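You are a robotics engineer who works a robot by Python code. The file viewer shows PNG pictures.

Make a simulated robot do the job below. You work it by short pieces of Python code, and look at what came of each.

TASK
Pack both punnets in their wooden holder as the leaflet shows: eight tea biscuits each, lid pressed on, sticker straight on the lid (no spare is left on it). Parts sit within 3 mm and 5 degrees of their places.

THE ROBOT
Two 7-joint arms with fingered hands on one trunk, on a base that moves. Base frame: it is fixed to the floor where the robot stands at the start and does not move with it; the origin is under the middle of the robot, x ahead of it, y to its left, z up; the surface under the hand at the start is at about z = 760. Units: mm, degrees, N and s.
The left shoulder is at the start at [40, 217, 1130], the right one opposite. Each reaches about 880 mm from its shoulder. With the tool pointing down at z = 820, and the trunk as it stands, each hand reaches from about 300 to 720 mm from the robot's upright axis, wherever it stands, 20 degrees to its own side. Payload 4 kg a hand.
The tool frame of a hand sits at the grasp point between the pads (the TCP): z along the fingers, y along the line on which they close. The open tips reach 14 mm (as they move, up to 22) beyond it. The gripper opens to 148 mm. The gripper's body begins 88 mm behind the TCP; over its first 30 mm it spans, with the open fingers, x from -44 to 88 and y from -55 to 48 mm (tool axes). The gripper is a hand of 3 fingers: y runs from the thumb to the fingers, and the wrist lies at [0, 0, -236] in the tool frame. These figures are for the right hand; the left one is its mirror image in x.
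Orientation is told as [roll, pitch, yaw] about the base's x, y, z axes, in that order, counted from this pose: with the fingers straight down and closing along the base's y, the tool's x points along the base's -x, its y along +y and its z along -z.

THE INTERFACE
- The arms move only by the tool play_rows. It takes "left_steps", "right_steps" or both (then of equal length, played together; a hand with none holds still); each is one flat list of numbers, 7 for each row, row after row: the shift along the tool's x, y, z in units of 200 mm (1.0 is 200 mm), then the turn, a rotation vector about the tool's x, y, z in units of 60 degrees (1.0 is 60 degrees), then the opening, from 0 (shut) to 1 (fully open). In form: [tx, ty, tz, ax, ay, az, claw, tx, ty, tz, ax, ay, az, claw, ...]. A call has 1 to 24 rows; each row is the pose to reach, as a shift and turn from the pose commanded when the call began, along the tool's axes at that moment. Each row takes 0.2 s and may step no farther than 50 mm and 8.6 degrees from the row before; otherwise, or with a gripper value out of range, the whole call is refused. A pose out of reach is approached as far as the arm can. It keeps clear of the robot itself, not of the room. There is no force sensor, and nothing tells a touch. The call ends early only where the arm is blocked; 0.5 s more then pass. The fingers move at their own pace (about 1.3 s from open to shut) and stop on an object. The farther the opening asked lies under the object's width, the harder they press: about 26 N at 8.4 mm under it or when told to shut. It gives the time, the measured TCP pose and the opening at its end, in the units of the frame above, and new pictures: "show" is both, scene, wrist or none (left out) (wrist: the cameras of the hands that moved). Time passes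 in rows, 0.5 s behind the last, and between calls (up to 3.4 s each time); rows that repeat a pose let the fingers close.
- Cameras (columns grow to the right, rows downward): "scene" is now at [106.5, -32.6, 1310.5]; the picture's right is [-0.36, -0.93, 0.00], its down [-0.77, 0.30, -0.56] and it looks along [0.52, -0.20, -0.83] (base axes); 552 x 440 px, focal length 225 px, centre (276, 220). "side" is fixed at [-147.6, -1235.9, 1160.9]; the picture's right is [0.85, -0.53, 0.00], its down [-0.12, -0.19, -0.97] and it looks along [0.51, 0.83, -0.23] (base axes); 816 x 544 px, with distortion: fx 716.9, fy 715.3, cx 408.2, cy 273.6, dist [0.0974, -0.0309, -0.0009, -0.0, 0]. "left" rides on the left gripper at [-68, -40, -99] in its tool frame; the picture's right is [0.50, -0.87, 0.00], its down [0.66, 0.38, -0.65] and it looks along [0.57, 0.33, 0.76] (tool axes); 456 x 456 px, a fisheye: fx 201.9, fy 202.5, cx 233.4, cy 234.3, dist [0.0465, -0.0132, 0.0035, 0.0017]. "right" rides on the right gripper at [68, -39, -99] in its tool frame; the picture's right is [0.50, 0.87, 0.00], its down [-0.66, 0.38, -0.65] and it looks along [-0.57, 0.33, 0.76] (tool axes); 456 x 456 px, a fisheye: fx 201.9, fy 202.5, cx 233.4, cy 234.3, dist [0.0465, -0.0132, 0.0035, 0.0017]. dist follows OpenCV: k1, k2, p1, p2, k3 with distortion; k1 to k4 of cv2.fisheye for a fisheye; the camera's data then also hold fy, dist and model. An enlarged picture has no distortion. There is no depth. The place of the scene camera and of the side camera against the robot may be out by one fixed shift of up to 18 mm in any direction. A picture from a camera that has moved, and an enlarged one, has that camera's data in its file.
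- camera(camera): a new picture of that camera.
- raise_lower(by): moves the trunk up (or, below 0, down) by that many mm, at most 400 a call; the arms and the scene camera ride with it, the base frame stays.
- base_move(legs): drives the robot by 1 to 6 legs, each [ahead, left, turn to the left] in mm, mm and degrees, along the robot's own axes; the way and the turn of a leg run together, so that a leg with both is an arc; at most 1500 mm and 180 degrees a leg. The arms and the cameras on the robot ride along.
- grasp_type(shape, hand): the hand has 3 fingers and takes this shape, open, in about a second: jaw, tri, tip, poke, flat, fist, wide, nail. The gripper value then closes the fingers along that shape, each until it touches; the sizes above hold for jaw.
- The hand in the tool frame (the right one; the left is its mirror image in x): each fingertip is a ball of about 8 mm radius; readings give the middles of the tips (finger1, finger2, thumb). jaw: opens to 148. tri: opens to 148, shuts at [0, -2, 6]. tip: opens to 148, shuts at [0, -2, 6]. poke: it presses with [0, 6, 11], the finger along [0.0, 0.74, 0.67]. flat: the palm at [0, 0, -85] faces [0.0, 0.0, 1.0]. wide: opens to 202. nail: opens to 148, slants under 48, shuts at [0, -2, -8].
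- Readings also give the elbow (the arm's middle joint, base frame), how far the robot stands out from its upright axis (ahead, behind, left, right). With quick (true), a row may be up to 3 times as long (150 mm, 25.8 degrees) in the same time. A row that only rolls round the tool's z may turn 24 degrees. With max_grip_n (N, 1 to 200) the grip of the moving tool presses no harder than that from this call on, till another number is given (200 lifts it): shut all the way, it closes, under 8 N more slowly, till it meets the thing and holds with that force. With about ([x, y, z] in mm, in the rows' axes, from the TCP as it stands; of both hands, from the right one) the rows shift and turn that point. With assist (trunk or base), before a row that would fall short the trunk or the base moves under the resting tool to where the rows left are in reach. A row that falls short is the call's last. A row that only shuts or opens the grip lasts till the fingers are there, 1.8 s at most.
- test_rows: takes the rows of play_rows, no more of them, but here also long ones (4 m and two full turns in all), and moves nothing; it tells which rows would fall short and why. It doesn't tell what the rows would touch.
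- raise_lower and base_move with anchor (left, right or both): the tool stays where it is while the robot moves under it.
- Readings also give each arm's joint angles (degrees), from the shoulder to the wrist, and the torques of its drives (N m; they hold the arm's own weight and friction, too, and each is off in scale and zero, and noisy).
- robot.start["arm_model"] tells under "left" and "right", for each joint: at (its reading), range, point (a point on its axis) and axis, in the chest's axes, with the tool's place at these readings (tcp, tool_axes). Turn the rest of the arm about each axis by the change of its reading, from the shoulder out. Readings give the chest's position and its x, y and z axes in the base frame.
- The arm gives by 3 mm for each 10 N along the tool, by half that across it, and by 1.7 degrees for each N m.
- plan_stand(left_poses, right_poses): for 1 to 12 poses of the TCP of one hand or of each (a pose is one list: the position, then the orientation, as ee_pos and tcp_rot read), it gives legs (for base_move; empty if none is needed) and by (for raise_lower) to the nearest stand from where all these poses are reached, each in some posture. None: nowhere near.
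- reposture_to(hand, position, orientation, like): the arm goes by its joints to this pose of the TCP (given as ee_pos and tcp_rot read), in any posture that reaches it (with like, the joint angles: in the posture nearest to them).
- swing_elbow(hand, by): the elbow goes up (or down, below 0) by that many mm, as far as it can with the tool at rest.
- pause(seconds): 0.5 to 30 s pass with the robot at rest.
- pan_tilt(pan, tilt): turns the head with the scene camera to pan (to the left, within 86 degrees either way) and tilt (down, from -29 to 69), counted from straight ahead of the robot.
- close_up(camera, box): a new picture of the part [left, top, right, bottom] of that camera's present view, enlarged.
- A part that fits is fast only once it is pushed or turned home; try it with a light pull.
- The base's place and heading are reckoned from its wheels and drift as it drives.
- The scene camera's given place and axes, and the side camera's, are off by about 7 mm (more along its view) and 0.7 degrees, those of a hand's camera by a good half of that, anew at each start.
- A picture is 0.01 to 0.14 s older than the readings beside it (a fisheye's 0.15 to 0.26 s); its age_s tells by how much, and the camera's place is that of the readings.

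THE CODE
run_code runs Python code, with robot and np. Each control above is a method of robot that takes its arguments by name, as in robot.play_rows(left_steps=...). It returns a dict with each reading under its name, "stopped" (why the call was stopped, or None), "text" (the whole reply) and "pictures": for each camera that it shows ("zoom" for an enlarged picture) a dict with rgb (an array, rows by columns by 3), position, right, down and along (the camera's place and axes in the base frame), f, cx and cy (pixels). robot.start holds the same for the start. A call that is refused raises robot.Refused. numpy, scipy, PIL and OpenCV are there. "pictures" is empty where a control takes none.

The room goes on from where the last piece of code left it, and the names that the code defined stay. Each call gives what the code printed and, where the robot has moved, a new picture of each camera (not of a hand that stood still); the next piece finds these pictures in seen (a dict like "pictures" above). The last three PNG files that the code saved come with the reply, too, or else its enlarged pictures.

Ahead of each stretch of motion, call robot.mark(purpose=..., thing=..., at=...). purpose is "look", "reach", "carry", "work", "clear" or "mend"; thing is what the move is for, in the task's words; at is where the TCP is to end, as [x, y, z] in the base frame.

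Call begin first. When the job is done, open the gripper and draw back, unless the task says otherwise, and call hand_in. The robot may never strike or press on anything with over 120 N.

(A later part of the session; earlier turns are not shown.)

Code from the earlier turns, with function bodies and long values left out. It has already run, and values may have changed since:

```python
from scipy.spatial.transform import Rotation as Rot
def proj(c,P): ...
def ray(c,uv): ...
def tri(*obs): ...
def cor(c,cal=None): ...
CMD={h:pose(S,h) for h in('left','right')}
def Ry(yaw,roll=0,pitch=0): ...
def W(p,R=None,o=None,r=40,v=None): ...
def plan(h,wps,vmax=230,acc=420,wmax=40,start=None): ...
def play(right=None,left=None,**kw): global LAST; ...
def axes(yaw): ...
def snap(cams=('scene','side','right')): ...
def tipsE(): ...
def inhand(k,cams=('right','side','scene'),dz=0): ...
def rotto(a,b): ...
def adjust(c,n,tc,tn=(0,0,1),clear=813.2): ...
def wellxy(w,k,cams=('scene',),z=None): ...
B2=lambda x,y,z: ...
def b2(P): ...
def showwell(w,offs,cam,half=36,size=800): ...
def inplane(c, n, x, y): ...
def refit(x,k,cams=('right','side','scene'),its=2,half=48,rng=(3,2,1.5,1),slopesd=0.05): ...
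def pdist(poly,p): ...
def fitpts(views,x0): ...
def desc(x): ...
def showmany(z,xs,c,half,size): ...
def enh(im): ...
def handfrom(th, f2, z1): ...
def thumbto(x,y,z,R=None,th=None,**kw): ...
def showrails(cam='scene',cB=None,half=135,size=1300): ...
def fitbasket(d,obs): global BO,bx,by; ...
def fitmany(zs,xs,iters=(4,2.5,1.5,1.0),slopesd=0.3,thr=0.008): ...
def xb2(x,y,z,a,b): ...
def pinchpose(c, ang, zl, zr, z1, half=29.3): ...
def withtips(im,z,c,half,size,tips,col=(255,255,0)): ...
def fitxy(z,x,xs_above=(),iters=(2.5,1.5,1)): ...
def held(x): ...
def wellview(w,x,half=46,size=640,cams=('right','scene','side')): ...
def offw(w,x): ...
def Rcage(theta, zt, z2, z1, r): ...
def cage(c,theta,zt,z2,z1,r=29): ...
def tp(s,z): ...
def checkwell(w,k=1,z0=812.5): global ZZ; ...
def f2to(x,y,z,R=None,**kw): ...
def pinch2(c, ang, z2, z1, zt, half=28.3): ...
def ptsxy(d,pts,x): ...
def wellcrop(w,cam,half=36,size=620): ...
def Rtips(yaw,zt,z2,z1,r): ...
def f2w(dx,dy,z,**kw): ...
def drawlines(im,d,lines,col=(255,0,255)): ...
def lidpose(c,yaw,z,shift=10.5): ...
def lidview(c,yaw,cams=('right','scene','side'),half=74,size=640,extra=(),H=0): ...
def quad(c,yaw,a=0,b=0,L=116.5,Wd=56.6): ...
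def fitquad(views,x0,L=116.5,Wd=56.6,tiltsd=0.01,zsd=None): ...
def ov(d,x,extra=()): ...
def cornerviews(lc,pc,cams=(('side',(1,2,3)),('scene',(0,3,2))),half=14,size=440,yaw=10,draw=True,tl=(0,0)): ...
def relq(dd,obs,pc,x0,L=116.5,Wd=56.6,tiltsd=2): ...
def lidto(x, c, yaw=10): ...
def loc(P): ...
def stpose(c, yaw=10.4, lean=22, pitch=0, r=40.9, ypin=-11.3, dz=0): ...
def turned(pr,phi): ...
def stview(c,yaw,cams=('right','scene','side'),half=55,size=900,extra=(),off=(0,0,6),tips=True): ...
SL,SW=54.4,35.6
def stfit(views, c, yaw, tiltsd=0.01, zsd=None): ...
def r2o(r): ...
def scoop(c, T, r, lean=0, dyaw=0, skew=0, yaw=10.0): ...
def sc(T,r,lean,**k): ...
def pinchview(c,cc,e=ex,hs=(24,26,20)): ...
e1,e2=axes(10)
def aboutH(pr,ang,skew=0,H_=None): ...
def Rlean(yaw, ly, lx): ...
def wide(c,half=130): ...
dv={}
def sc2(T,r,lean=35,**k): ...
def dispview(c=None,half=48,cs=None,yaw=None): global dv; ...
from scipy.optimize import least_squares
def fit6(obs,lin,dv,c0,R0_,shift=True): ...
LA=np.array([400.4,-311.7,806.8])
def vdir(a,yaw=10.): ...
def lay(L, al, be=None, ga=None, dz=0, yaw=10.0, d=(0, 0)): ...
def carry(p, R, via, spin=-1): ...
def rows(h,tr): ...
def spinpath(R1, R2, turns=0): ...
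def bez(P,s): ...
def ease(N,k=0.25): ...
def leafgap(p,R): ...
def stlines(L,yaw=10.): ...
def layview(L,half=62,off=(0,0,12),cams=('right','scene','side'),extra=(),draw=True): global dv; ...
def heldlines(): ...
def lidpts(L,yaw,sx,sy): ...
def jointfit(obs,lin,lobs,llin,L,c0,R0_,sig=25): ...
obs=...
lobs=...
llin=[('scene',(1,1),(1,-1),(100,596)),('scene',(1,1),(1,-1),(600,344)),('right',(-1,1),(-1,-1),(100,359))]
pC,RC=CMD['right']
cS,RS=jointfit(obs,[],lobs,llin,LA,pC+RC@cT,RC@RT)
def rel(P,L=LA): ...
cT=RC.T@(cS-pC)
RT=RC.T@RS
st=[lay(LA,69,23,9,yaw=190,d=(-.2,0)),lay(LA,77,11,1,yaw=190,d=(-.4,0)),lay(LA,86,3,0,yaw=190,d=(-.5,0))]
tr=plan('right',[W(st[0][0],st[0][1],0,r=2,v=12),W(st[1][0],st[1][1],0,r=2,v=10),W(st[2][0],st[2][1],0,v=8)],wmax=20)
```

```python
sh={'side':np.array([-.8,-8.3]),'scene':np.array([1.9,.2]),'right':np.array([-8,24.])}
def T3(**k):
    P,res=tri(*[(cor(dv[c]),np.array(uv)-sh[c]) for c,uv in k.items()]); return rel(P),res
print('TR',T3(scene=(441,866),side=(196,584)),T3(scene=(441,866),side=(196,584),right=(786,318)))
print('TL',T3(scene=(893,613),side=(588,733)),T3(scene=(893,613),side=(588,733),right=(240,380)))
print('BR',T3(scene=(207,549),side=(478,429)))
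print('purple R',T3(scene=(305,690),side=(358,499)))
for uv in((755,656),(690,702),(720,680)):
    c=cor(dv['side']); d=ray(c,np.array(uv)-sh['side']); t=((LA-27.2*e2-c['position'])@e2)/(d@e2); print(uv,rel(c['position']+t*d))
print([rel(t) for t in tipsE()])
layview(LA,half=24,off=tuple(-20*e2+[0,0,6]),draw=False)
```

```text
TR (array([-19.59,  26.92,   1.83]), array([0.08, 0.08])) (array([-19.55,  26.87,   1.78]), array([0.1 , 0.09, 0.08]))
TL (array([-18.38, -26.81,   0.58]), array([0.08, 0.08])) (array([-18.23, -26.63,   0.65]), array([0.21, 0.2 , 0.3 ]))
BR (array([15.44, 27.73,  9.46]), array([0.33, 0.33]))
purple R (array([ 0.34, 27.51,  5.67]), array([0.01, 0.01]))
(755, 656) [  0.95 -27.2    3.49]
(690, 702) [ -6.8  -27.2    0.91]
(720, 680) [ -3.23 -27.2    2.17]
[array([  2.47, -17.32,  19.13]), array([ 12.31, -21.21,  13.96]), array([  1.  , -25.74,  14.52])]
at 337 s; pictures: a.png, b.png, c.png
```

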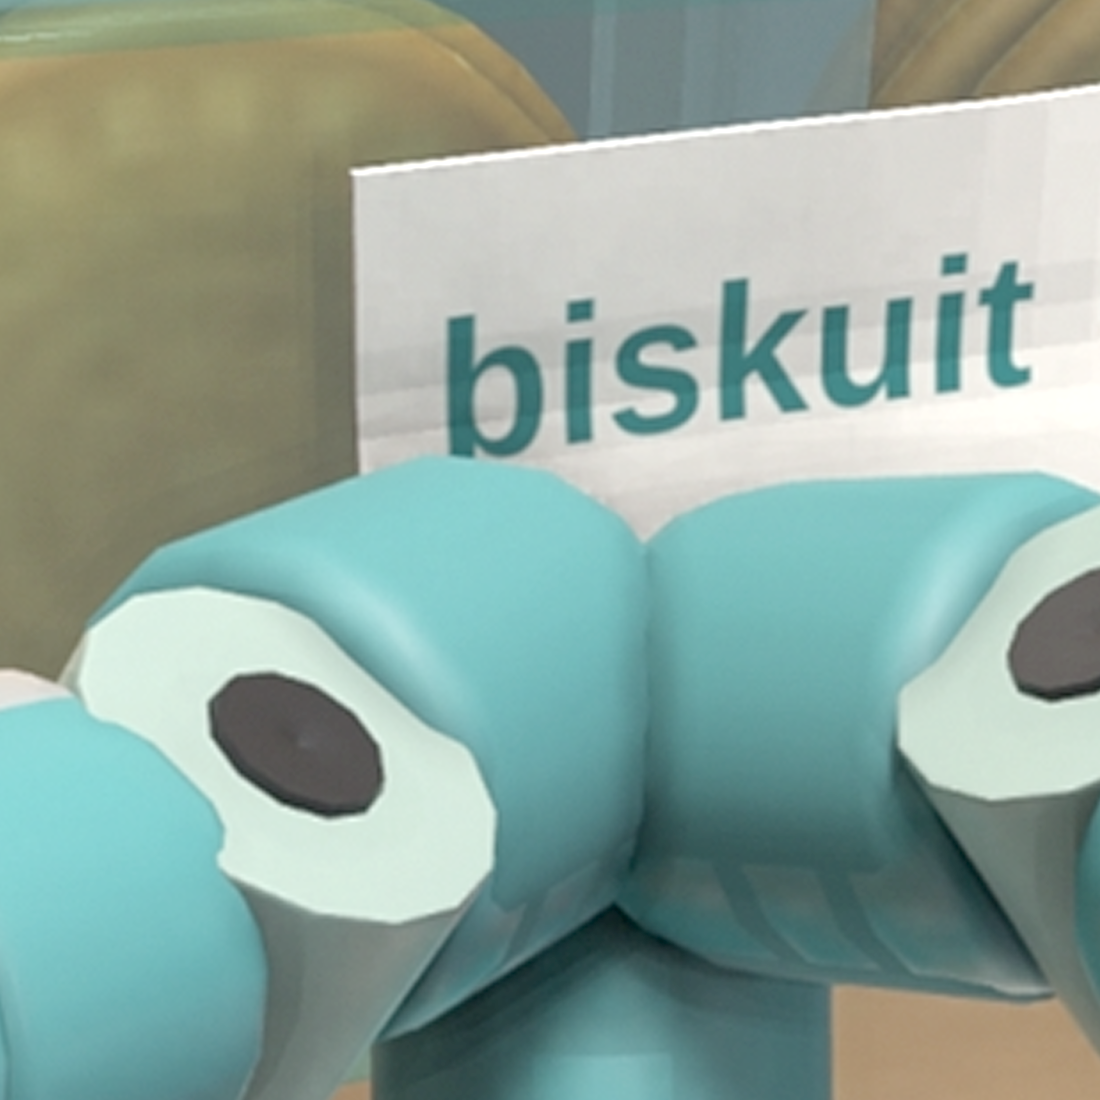

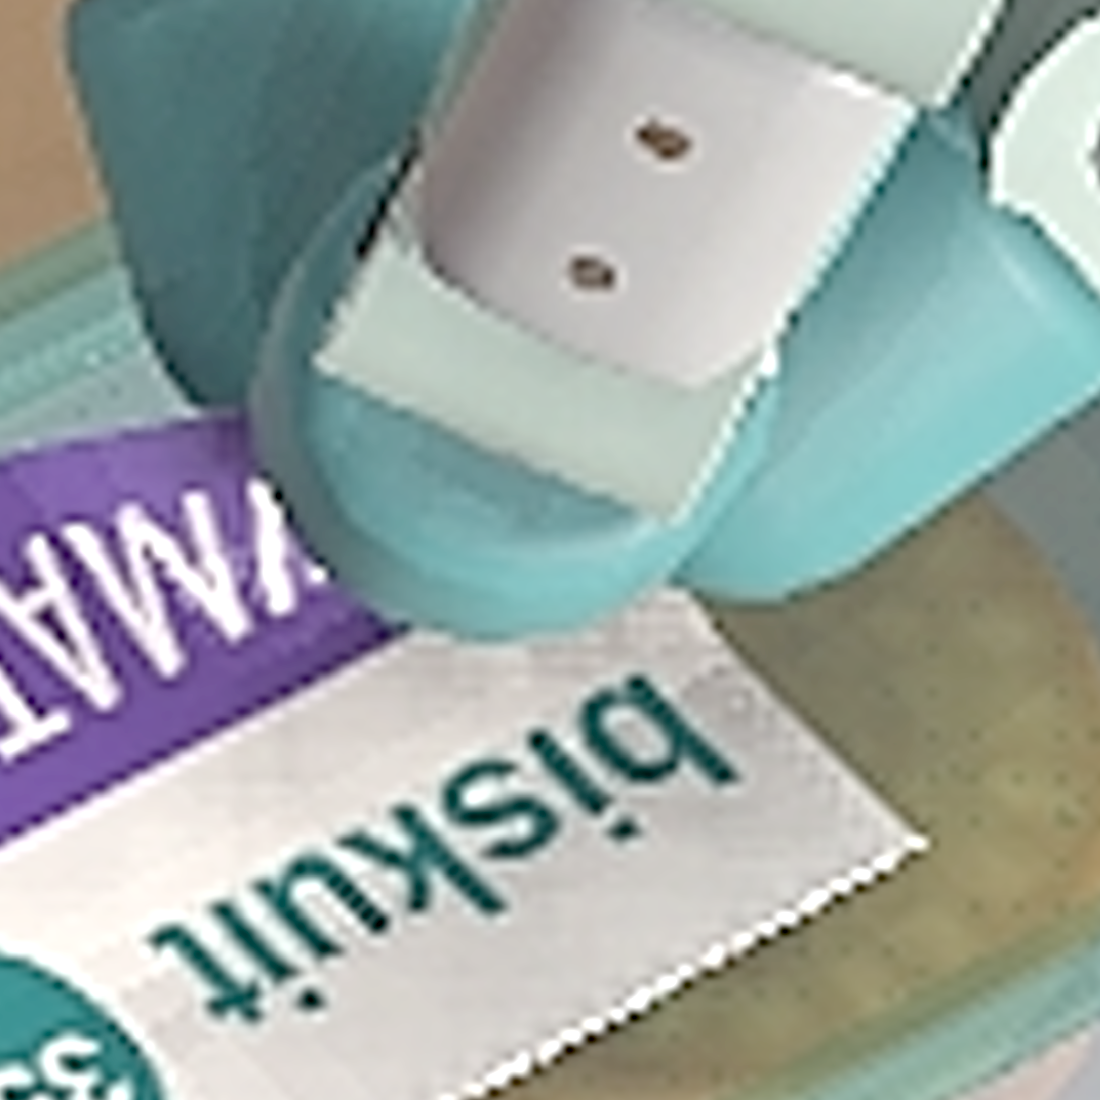

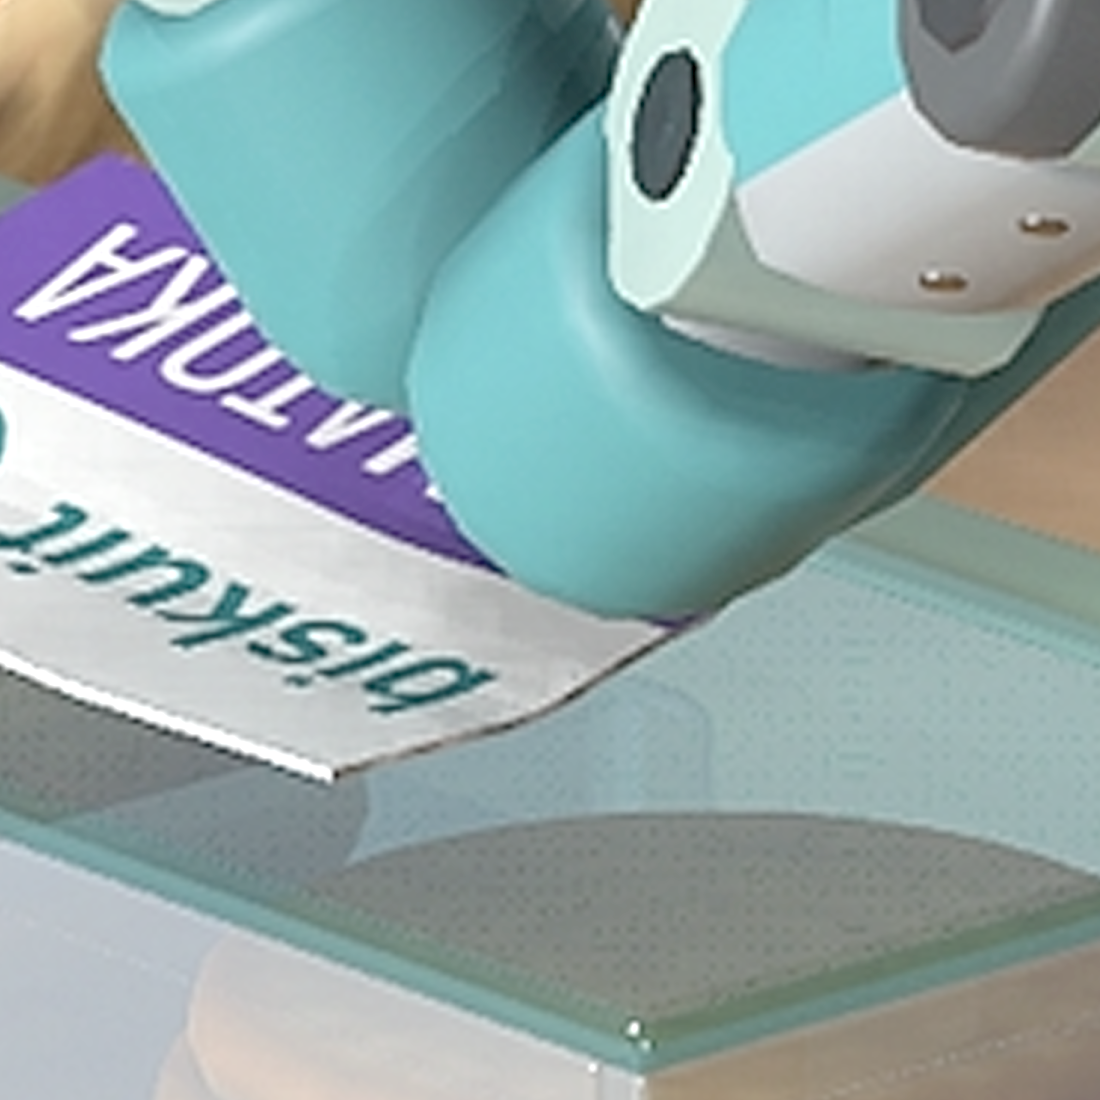

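```python
p,R=CMD['right']; Hn=LA+5*e1-21*e2+[0,0,4]
Q=Rot.from_euler('z',-1.2,degrees=True).as_matrix()
p2=Hn+Q@(p-Hn)+1.1*e1+[0,0,-3.4]; R2=Q@R
tr=plan('right',[W(p2,R2,0,v=7)],wmax=10)
robot.mark(purpose='carry',thing='sticker (lay it on the left lid)',at=list(map(float,p2)))
r=play(right=tr)
snap()
layview(LA,half=50,off=(0,0,8))
```

```text
t 338.2 stopped None | right [ 410.  -332.1  825.1] rpy [17.5, 16.5, -14.1] w 1.0 | err [-0.91  1.09  1.42] [0.1  0.35 0.19]
   tips [[3.5, 3.0, 3.7], [-7.4, 2.6, 6.4], [-0.2, -5.9, 3.7]] q [97.2, 65.9, -115.3, 100.4, -89.2, 83.0, 108.3] tq [11.68, -2.53, 5.77, -0.08, 0.1, -0.16, -0.1] chest [5.8, -1.3, 1122.8]
reading-cmd, cam-cmd [-0.91  1.09  1.42] [-2.8   0.71  1.46]
at 338 s; pictures: scene, right, side, a.png, b.png, c.png
```

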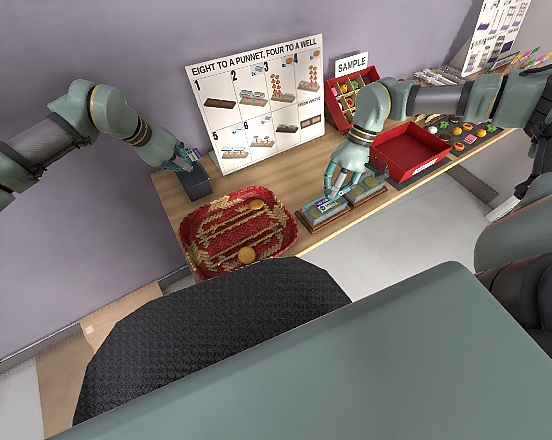

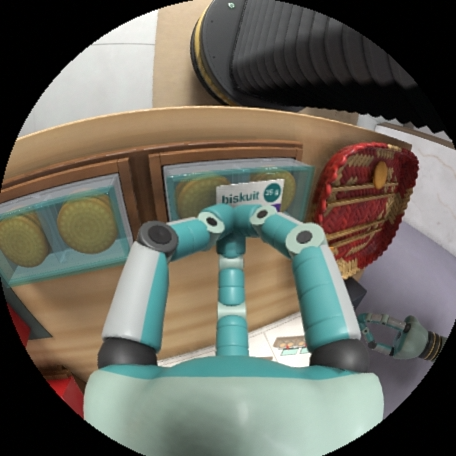

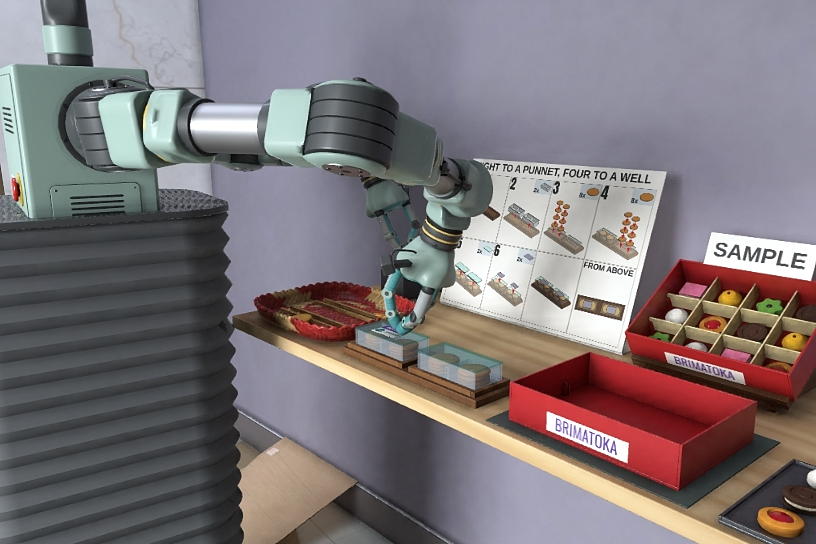

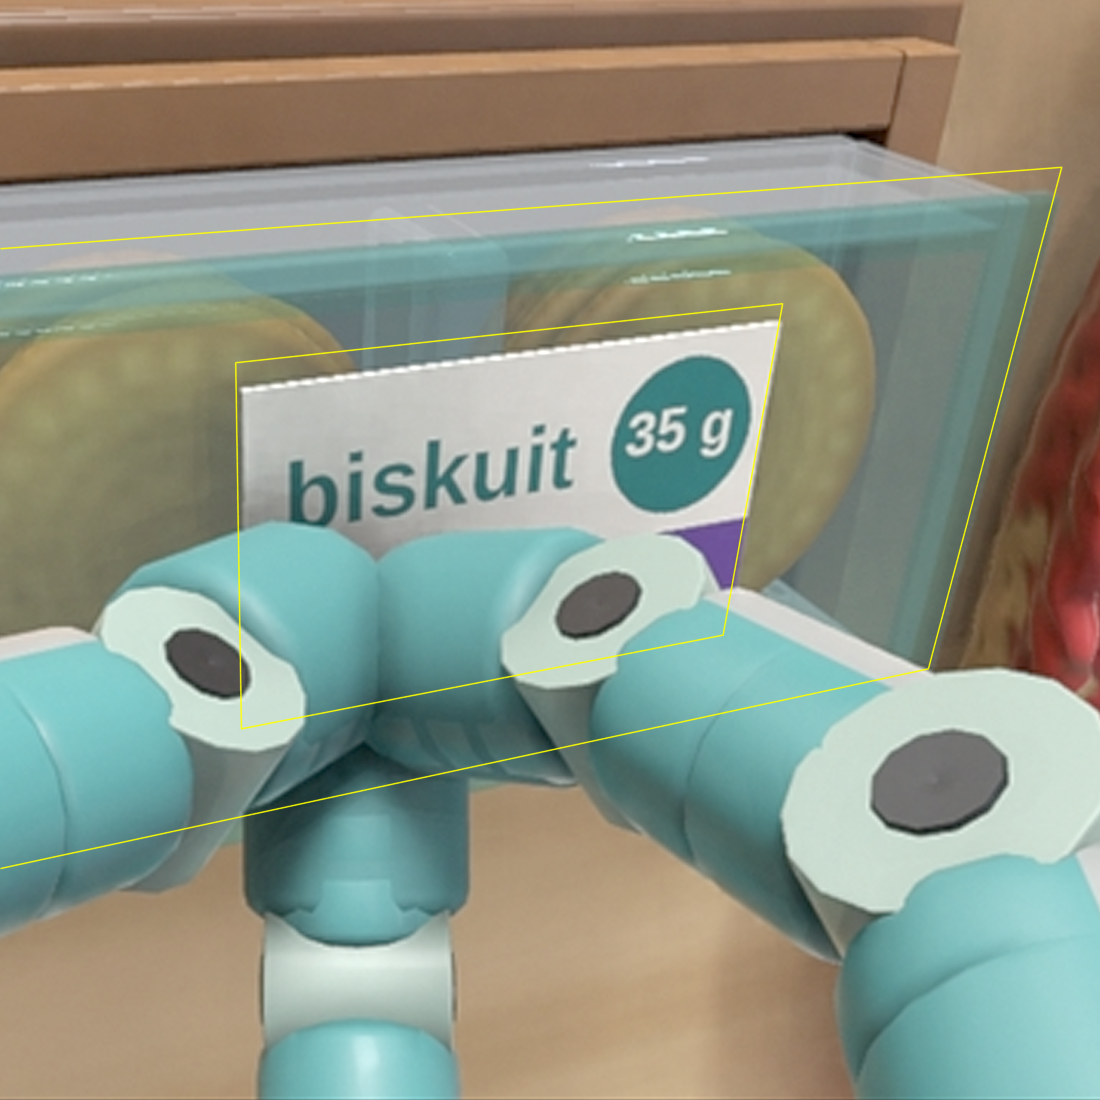

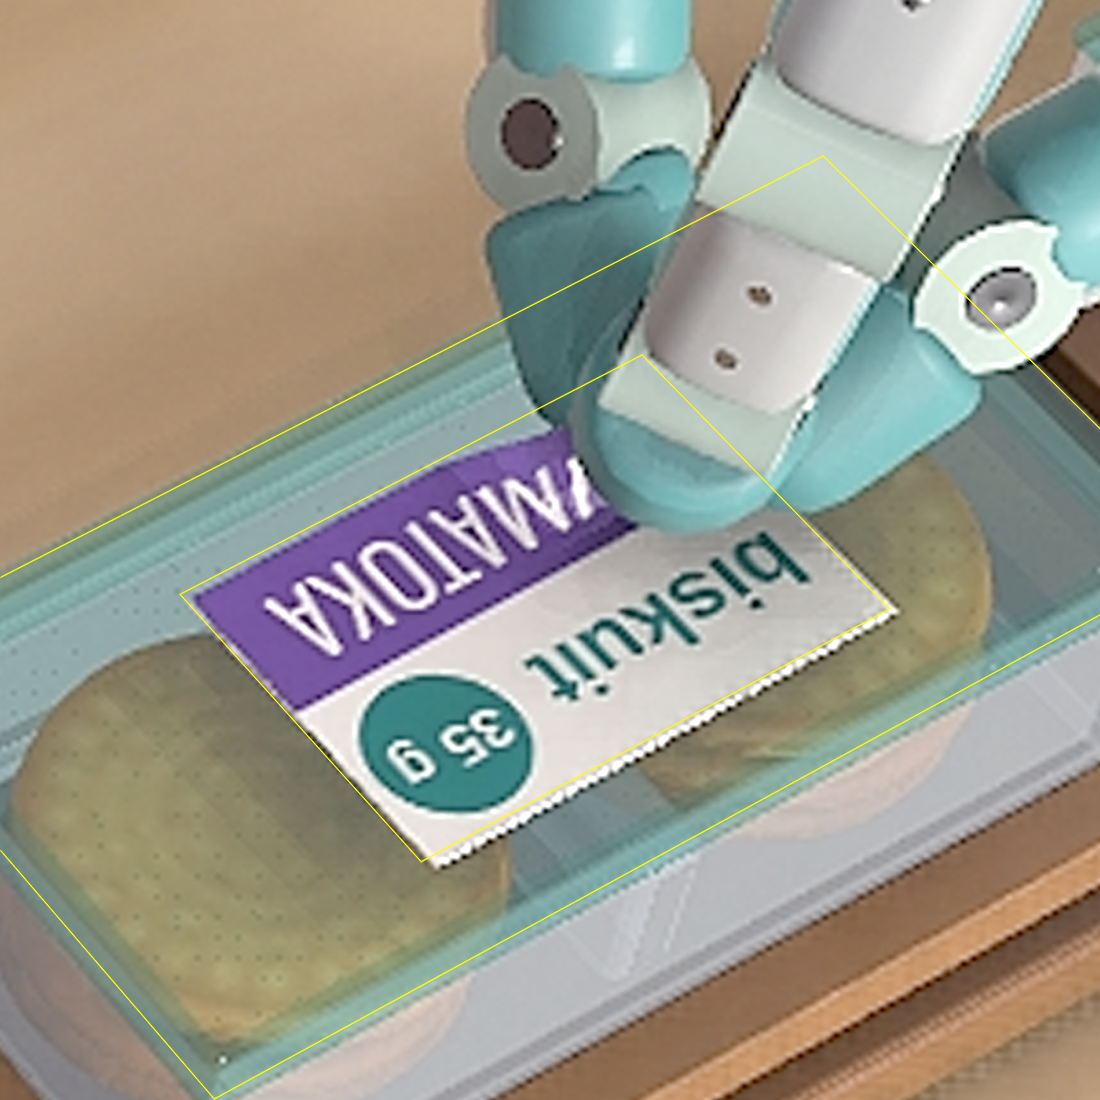

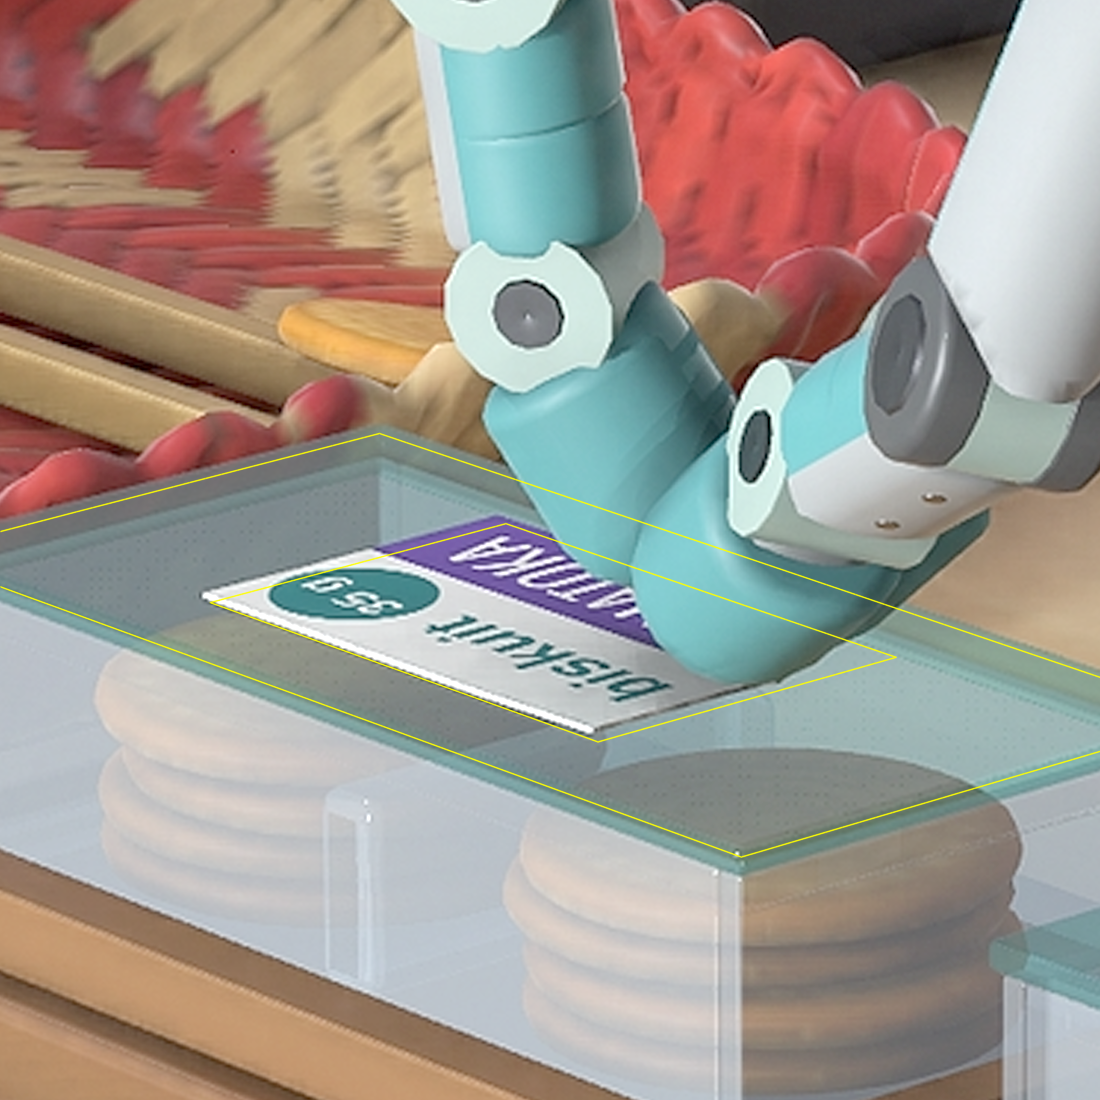

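```python
p,R=CMD['right']
robot.mark(purpose='work',thing='sticker (press it on the left lid, light pull)',at=list(map(float,p+[0,0,3.6])))
tr=[(p+[0,0,z],R,0) for z in(-1.5,-3,-3,-3,-1,1.5,3.6)]
r=play(right=tr)
snap()
layview(LA,half=50,off=(0,0,8))
```

```text
t 340.3 stopped None | right [ 410.8 -333.1  827.9] rpy [17.6, 16.5, -14.1] w 0.9 | err [-0.11  0.09  0.62] [0.19 0.33 0.17]
   tips [[3.5, 3.0, 3.7], [-7.4, 2.6, 6.4], [0.0, -5.4, 4.6]] q [97.5, 65.9, -115.1, 100.4, -89.3, 83.4, 108.3] tq [13.38, -1.45, 6.22, 0.02, 0.36, 0.19, -0.13] chest [6.1, -1.4, 1122.7]
reading-cmd, cam-cmd [-0.11  0.09  0.62] [-0.58 -0.6  -0.78]
at 340 s; pictures: scene, side, a.png, b.png, c.png
```

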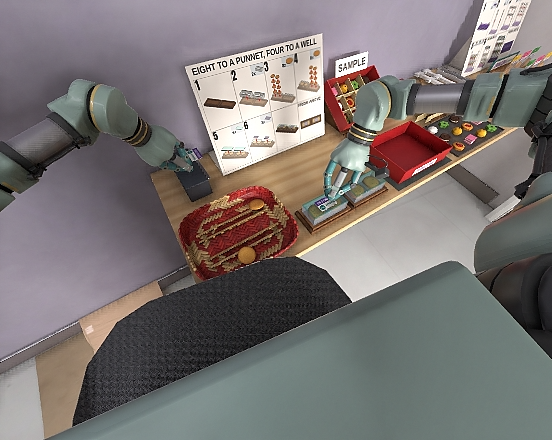

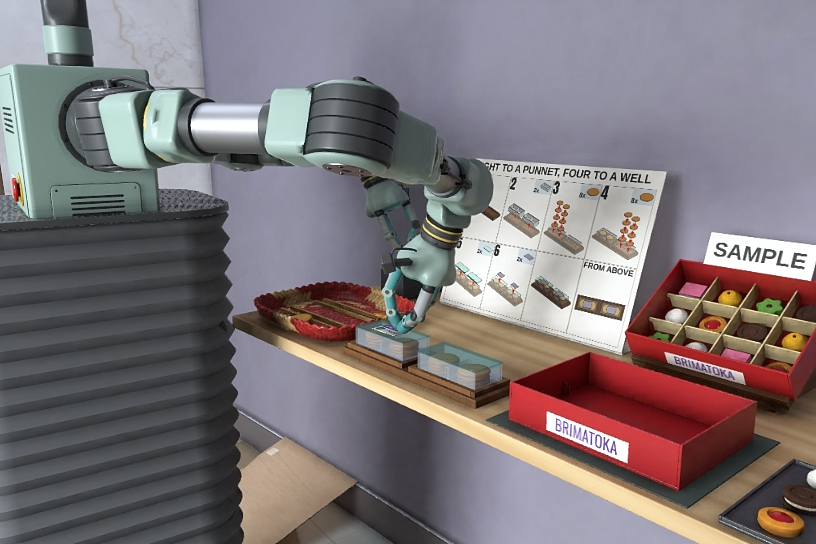

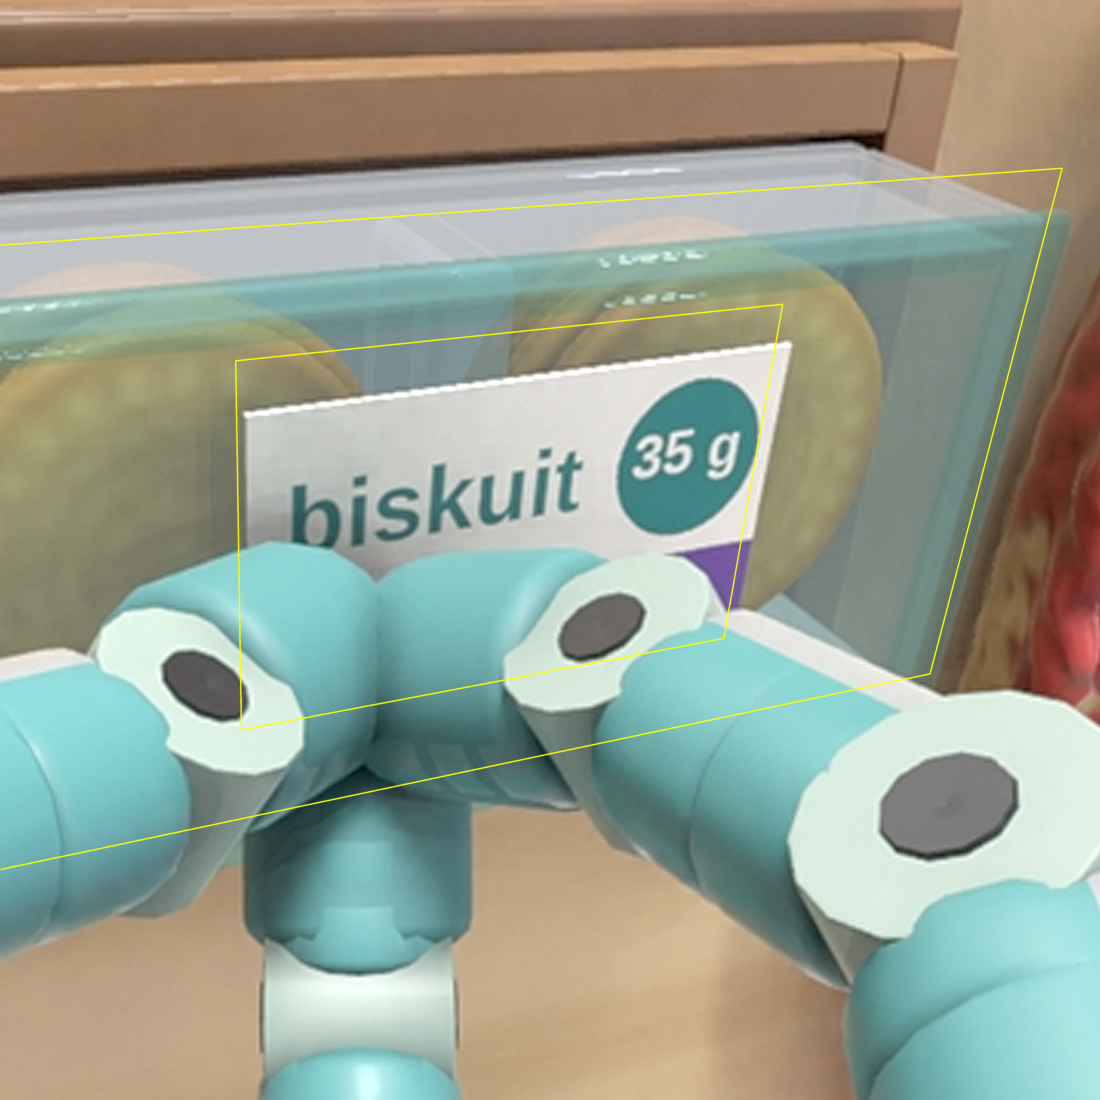

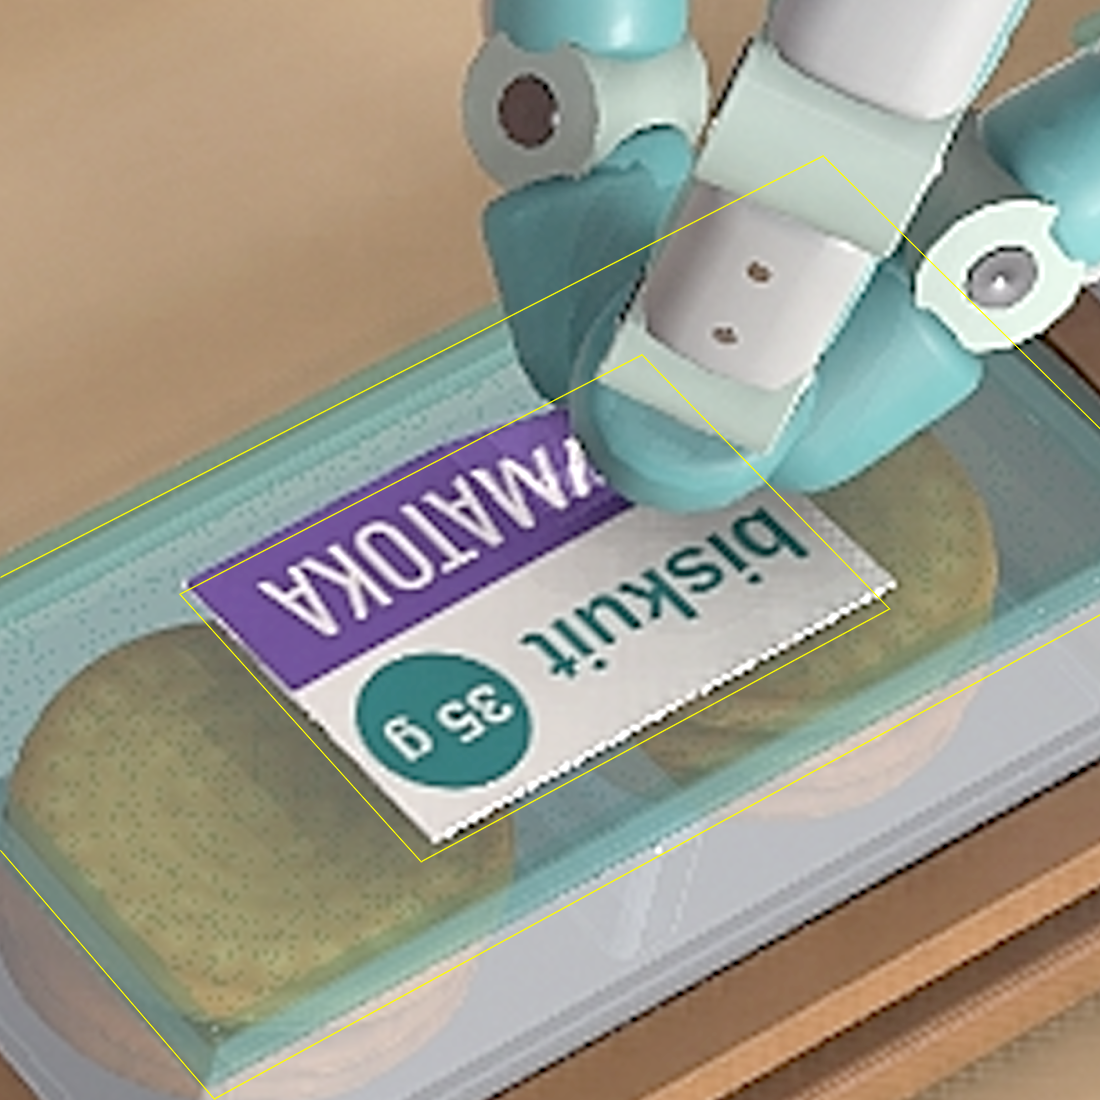

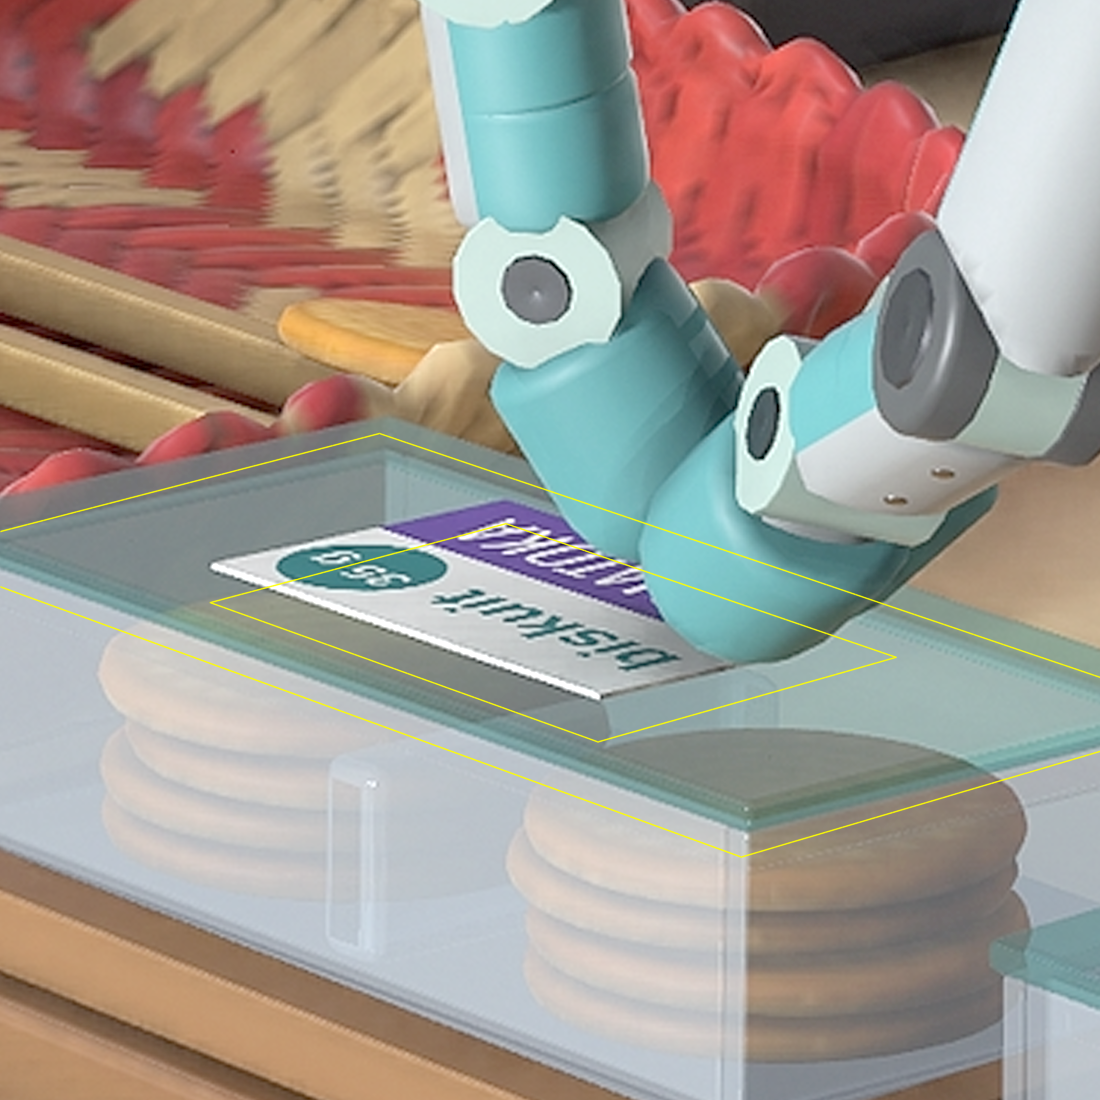

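```python
p,R=CMD['right']; pd=p+[0,0,-3.8]
pU=LA-17*e2+2*e1+[0,0,14.8+15]; RU=Ry(0)
robot.mark(purpose='clear',thing='sticker',at=list(map(float,pU)))
tr=[(p+[0,0,-2],R,0),(pd,R,0),(pd,R,0),(pd,R,6),(pd,R,11),(pd+[0,0,1],R,14)]
tr+=plan('right',[W(pd+[0,0,15],None,16,r=4,v=35),W(pU,RU,8)],start=tr[-1],wmax=35)
print(len(tr))
r=play(right=tr)
snap()
layview(LA,half=66,off=(0,0,4))
```

```text
14
t 344.2 stopped None | right [ 404.5 -328.6  837.1] rpy [0.0, -0.1, 0.0] w 9.0 | err [-0.82 -0.51  0.5 ] [ 0.  -0.1 -0. ]
   tips [[7.9, 4.4, 4.3], [-8.7, 4.2, 4.5], [0.1, -10.1, 3.8]] q [105.9, 62.5, -121.4, 120.3, -117.2, 84.8, 121.7] tq [12.72, -3.8, 5.52, 0.73, -0.17, 0.09, -0.05] chest [6.3, -0.1, 1126.2]
reading-cmd, cam-cmd [-0.82 -0.51  0.5 ] [-1.66 -0.01  0.4 ]
at 344 s; pictures: scene, right, side, a.png, b.png, c.png
```

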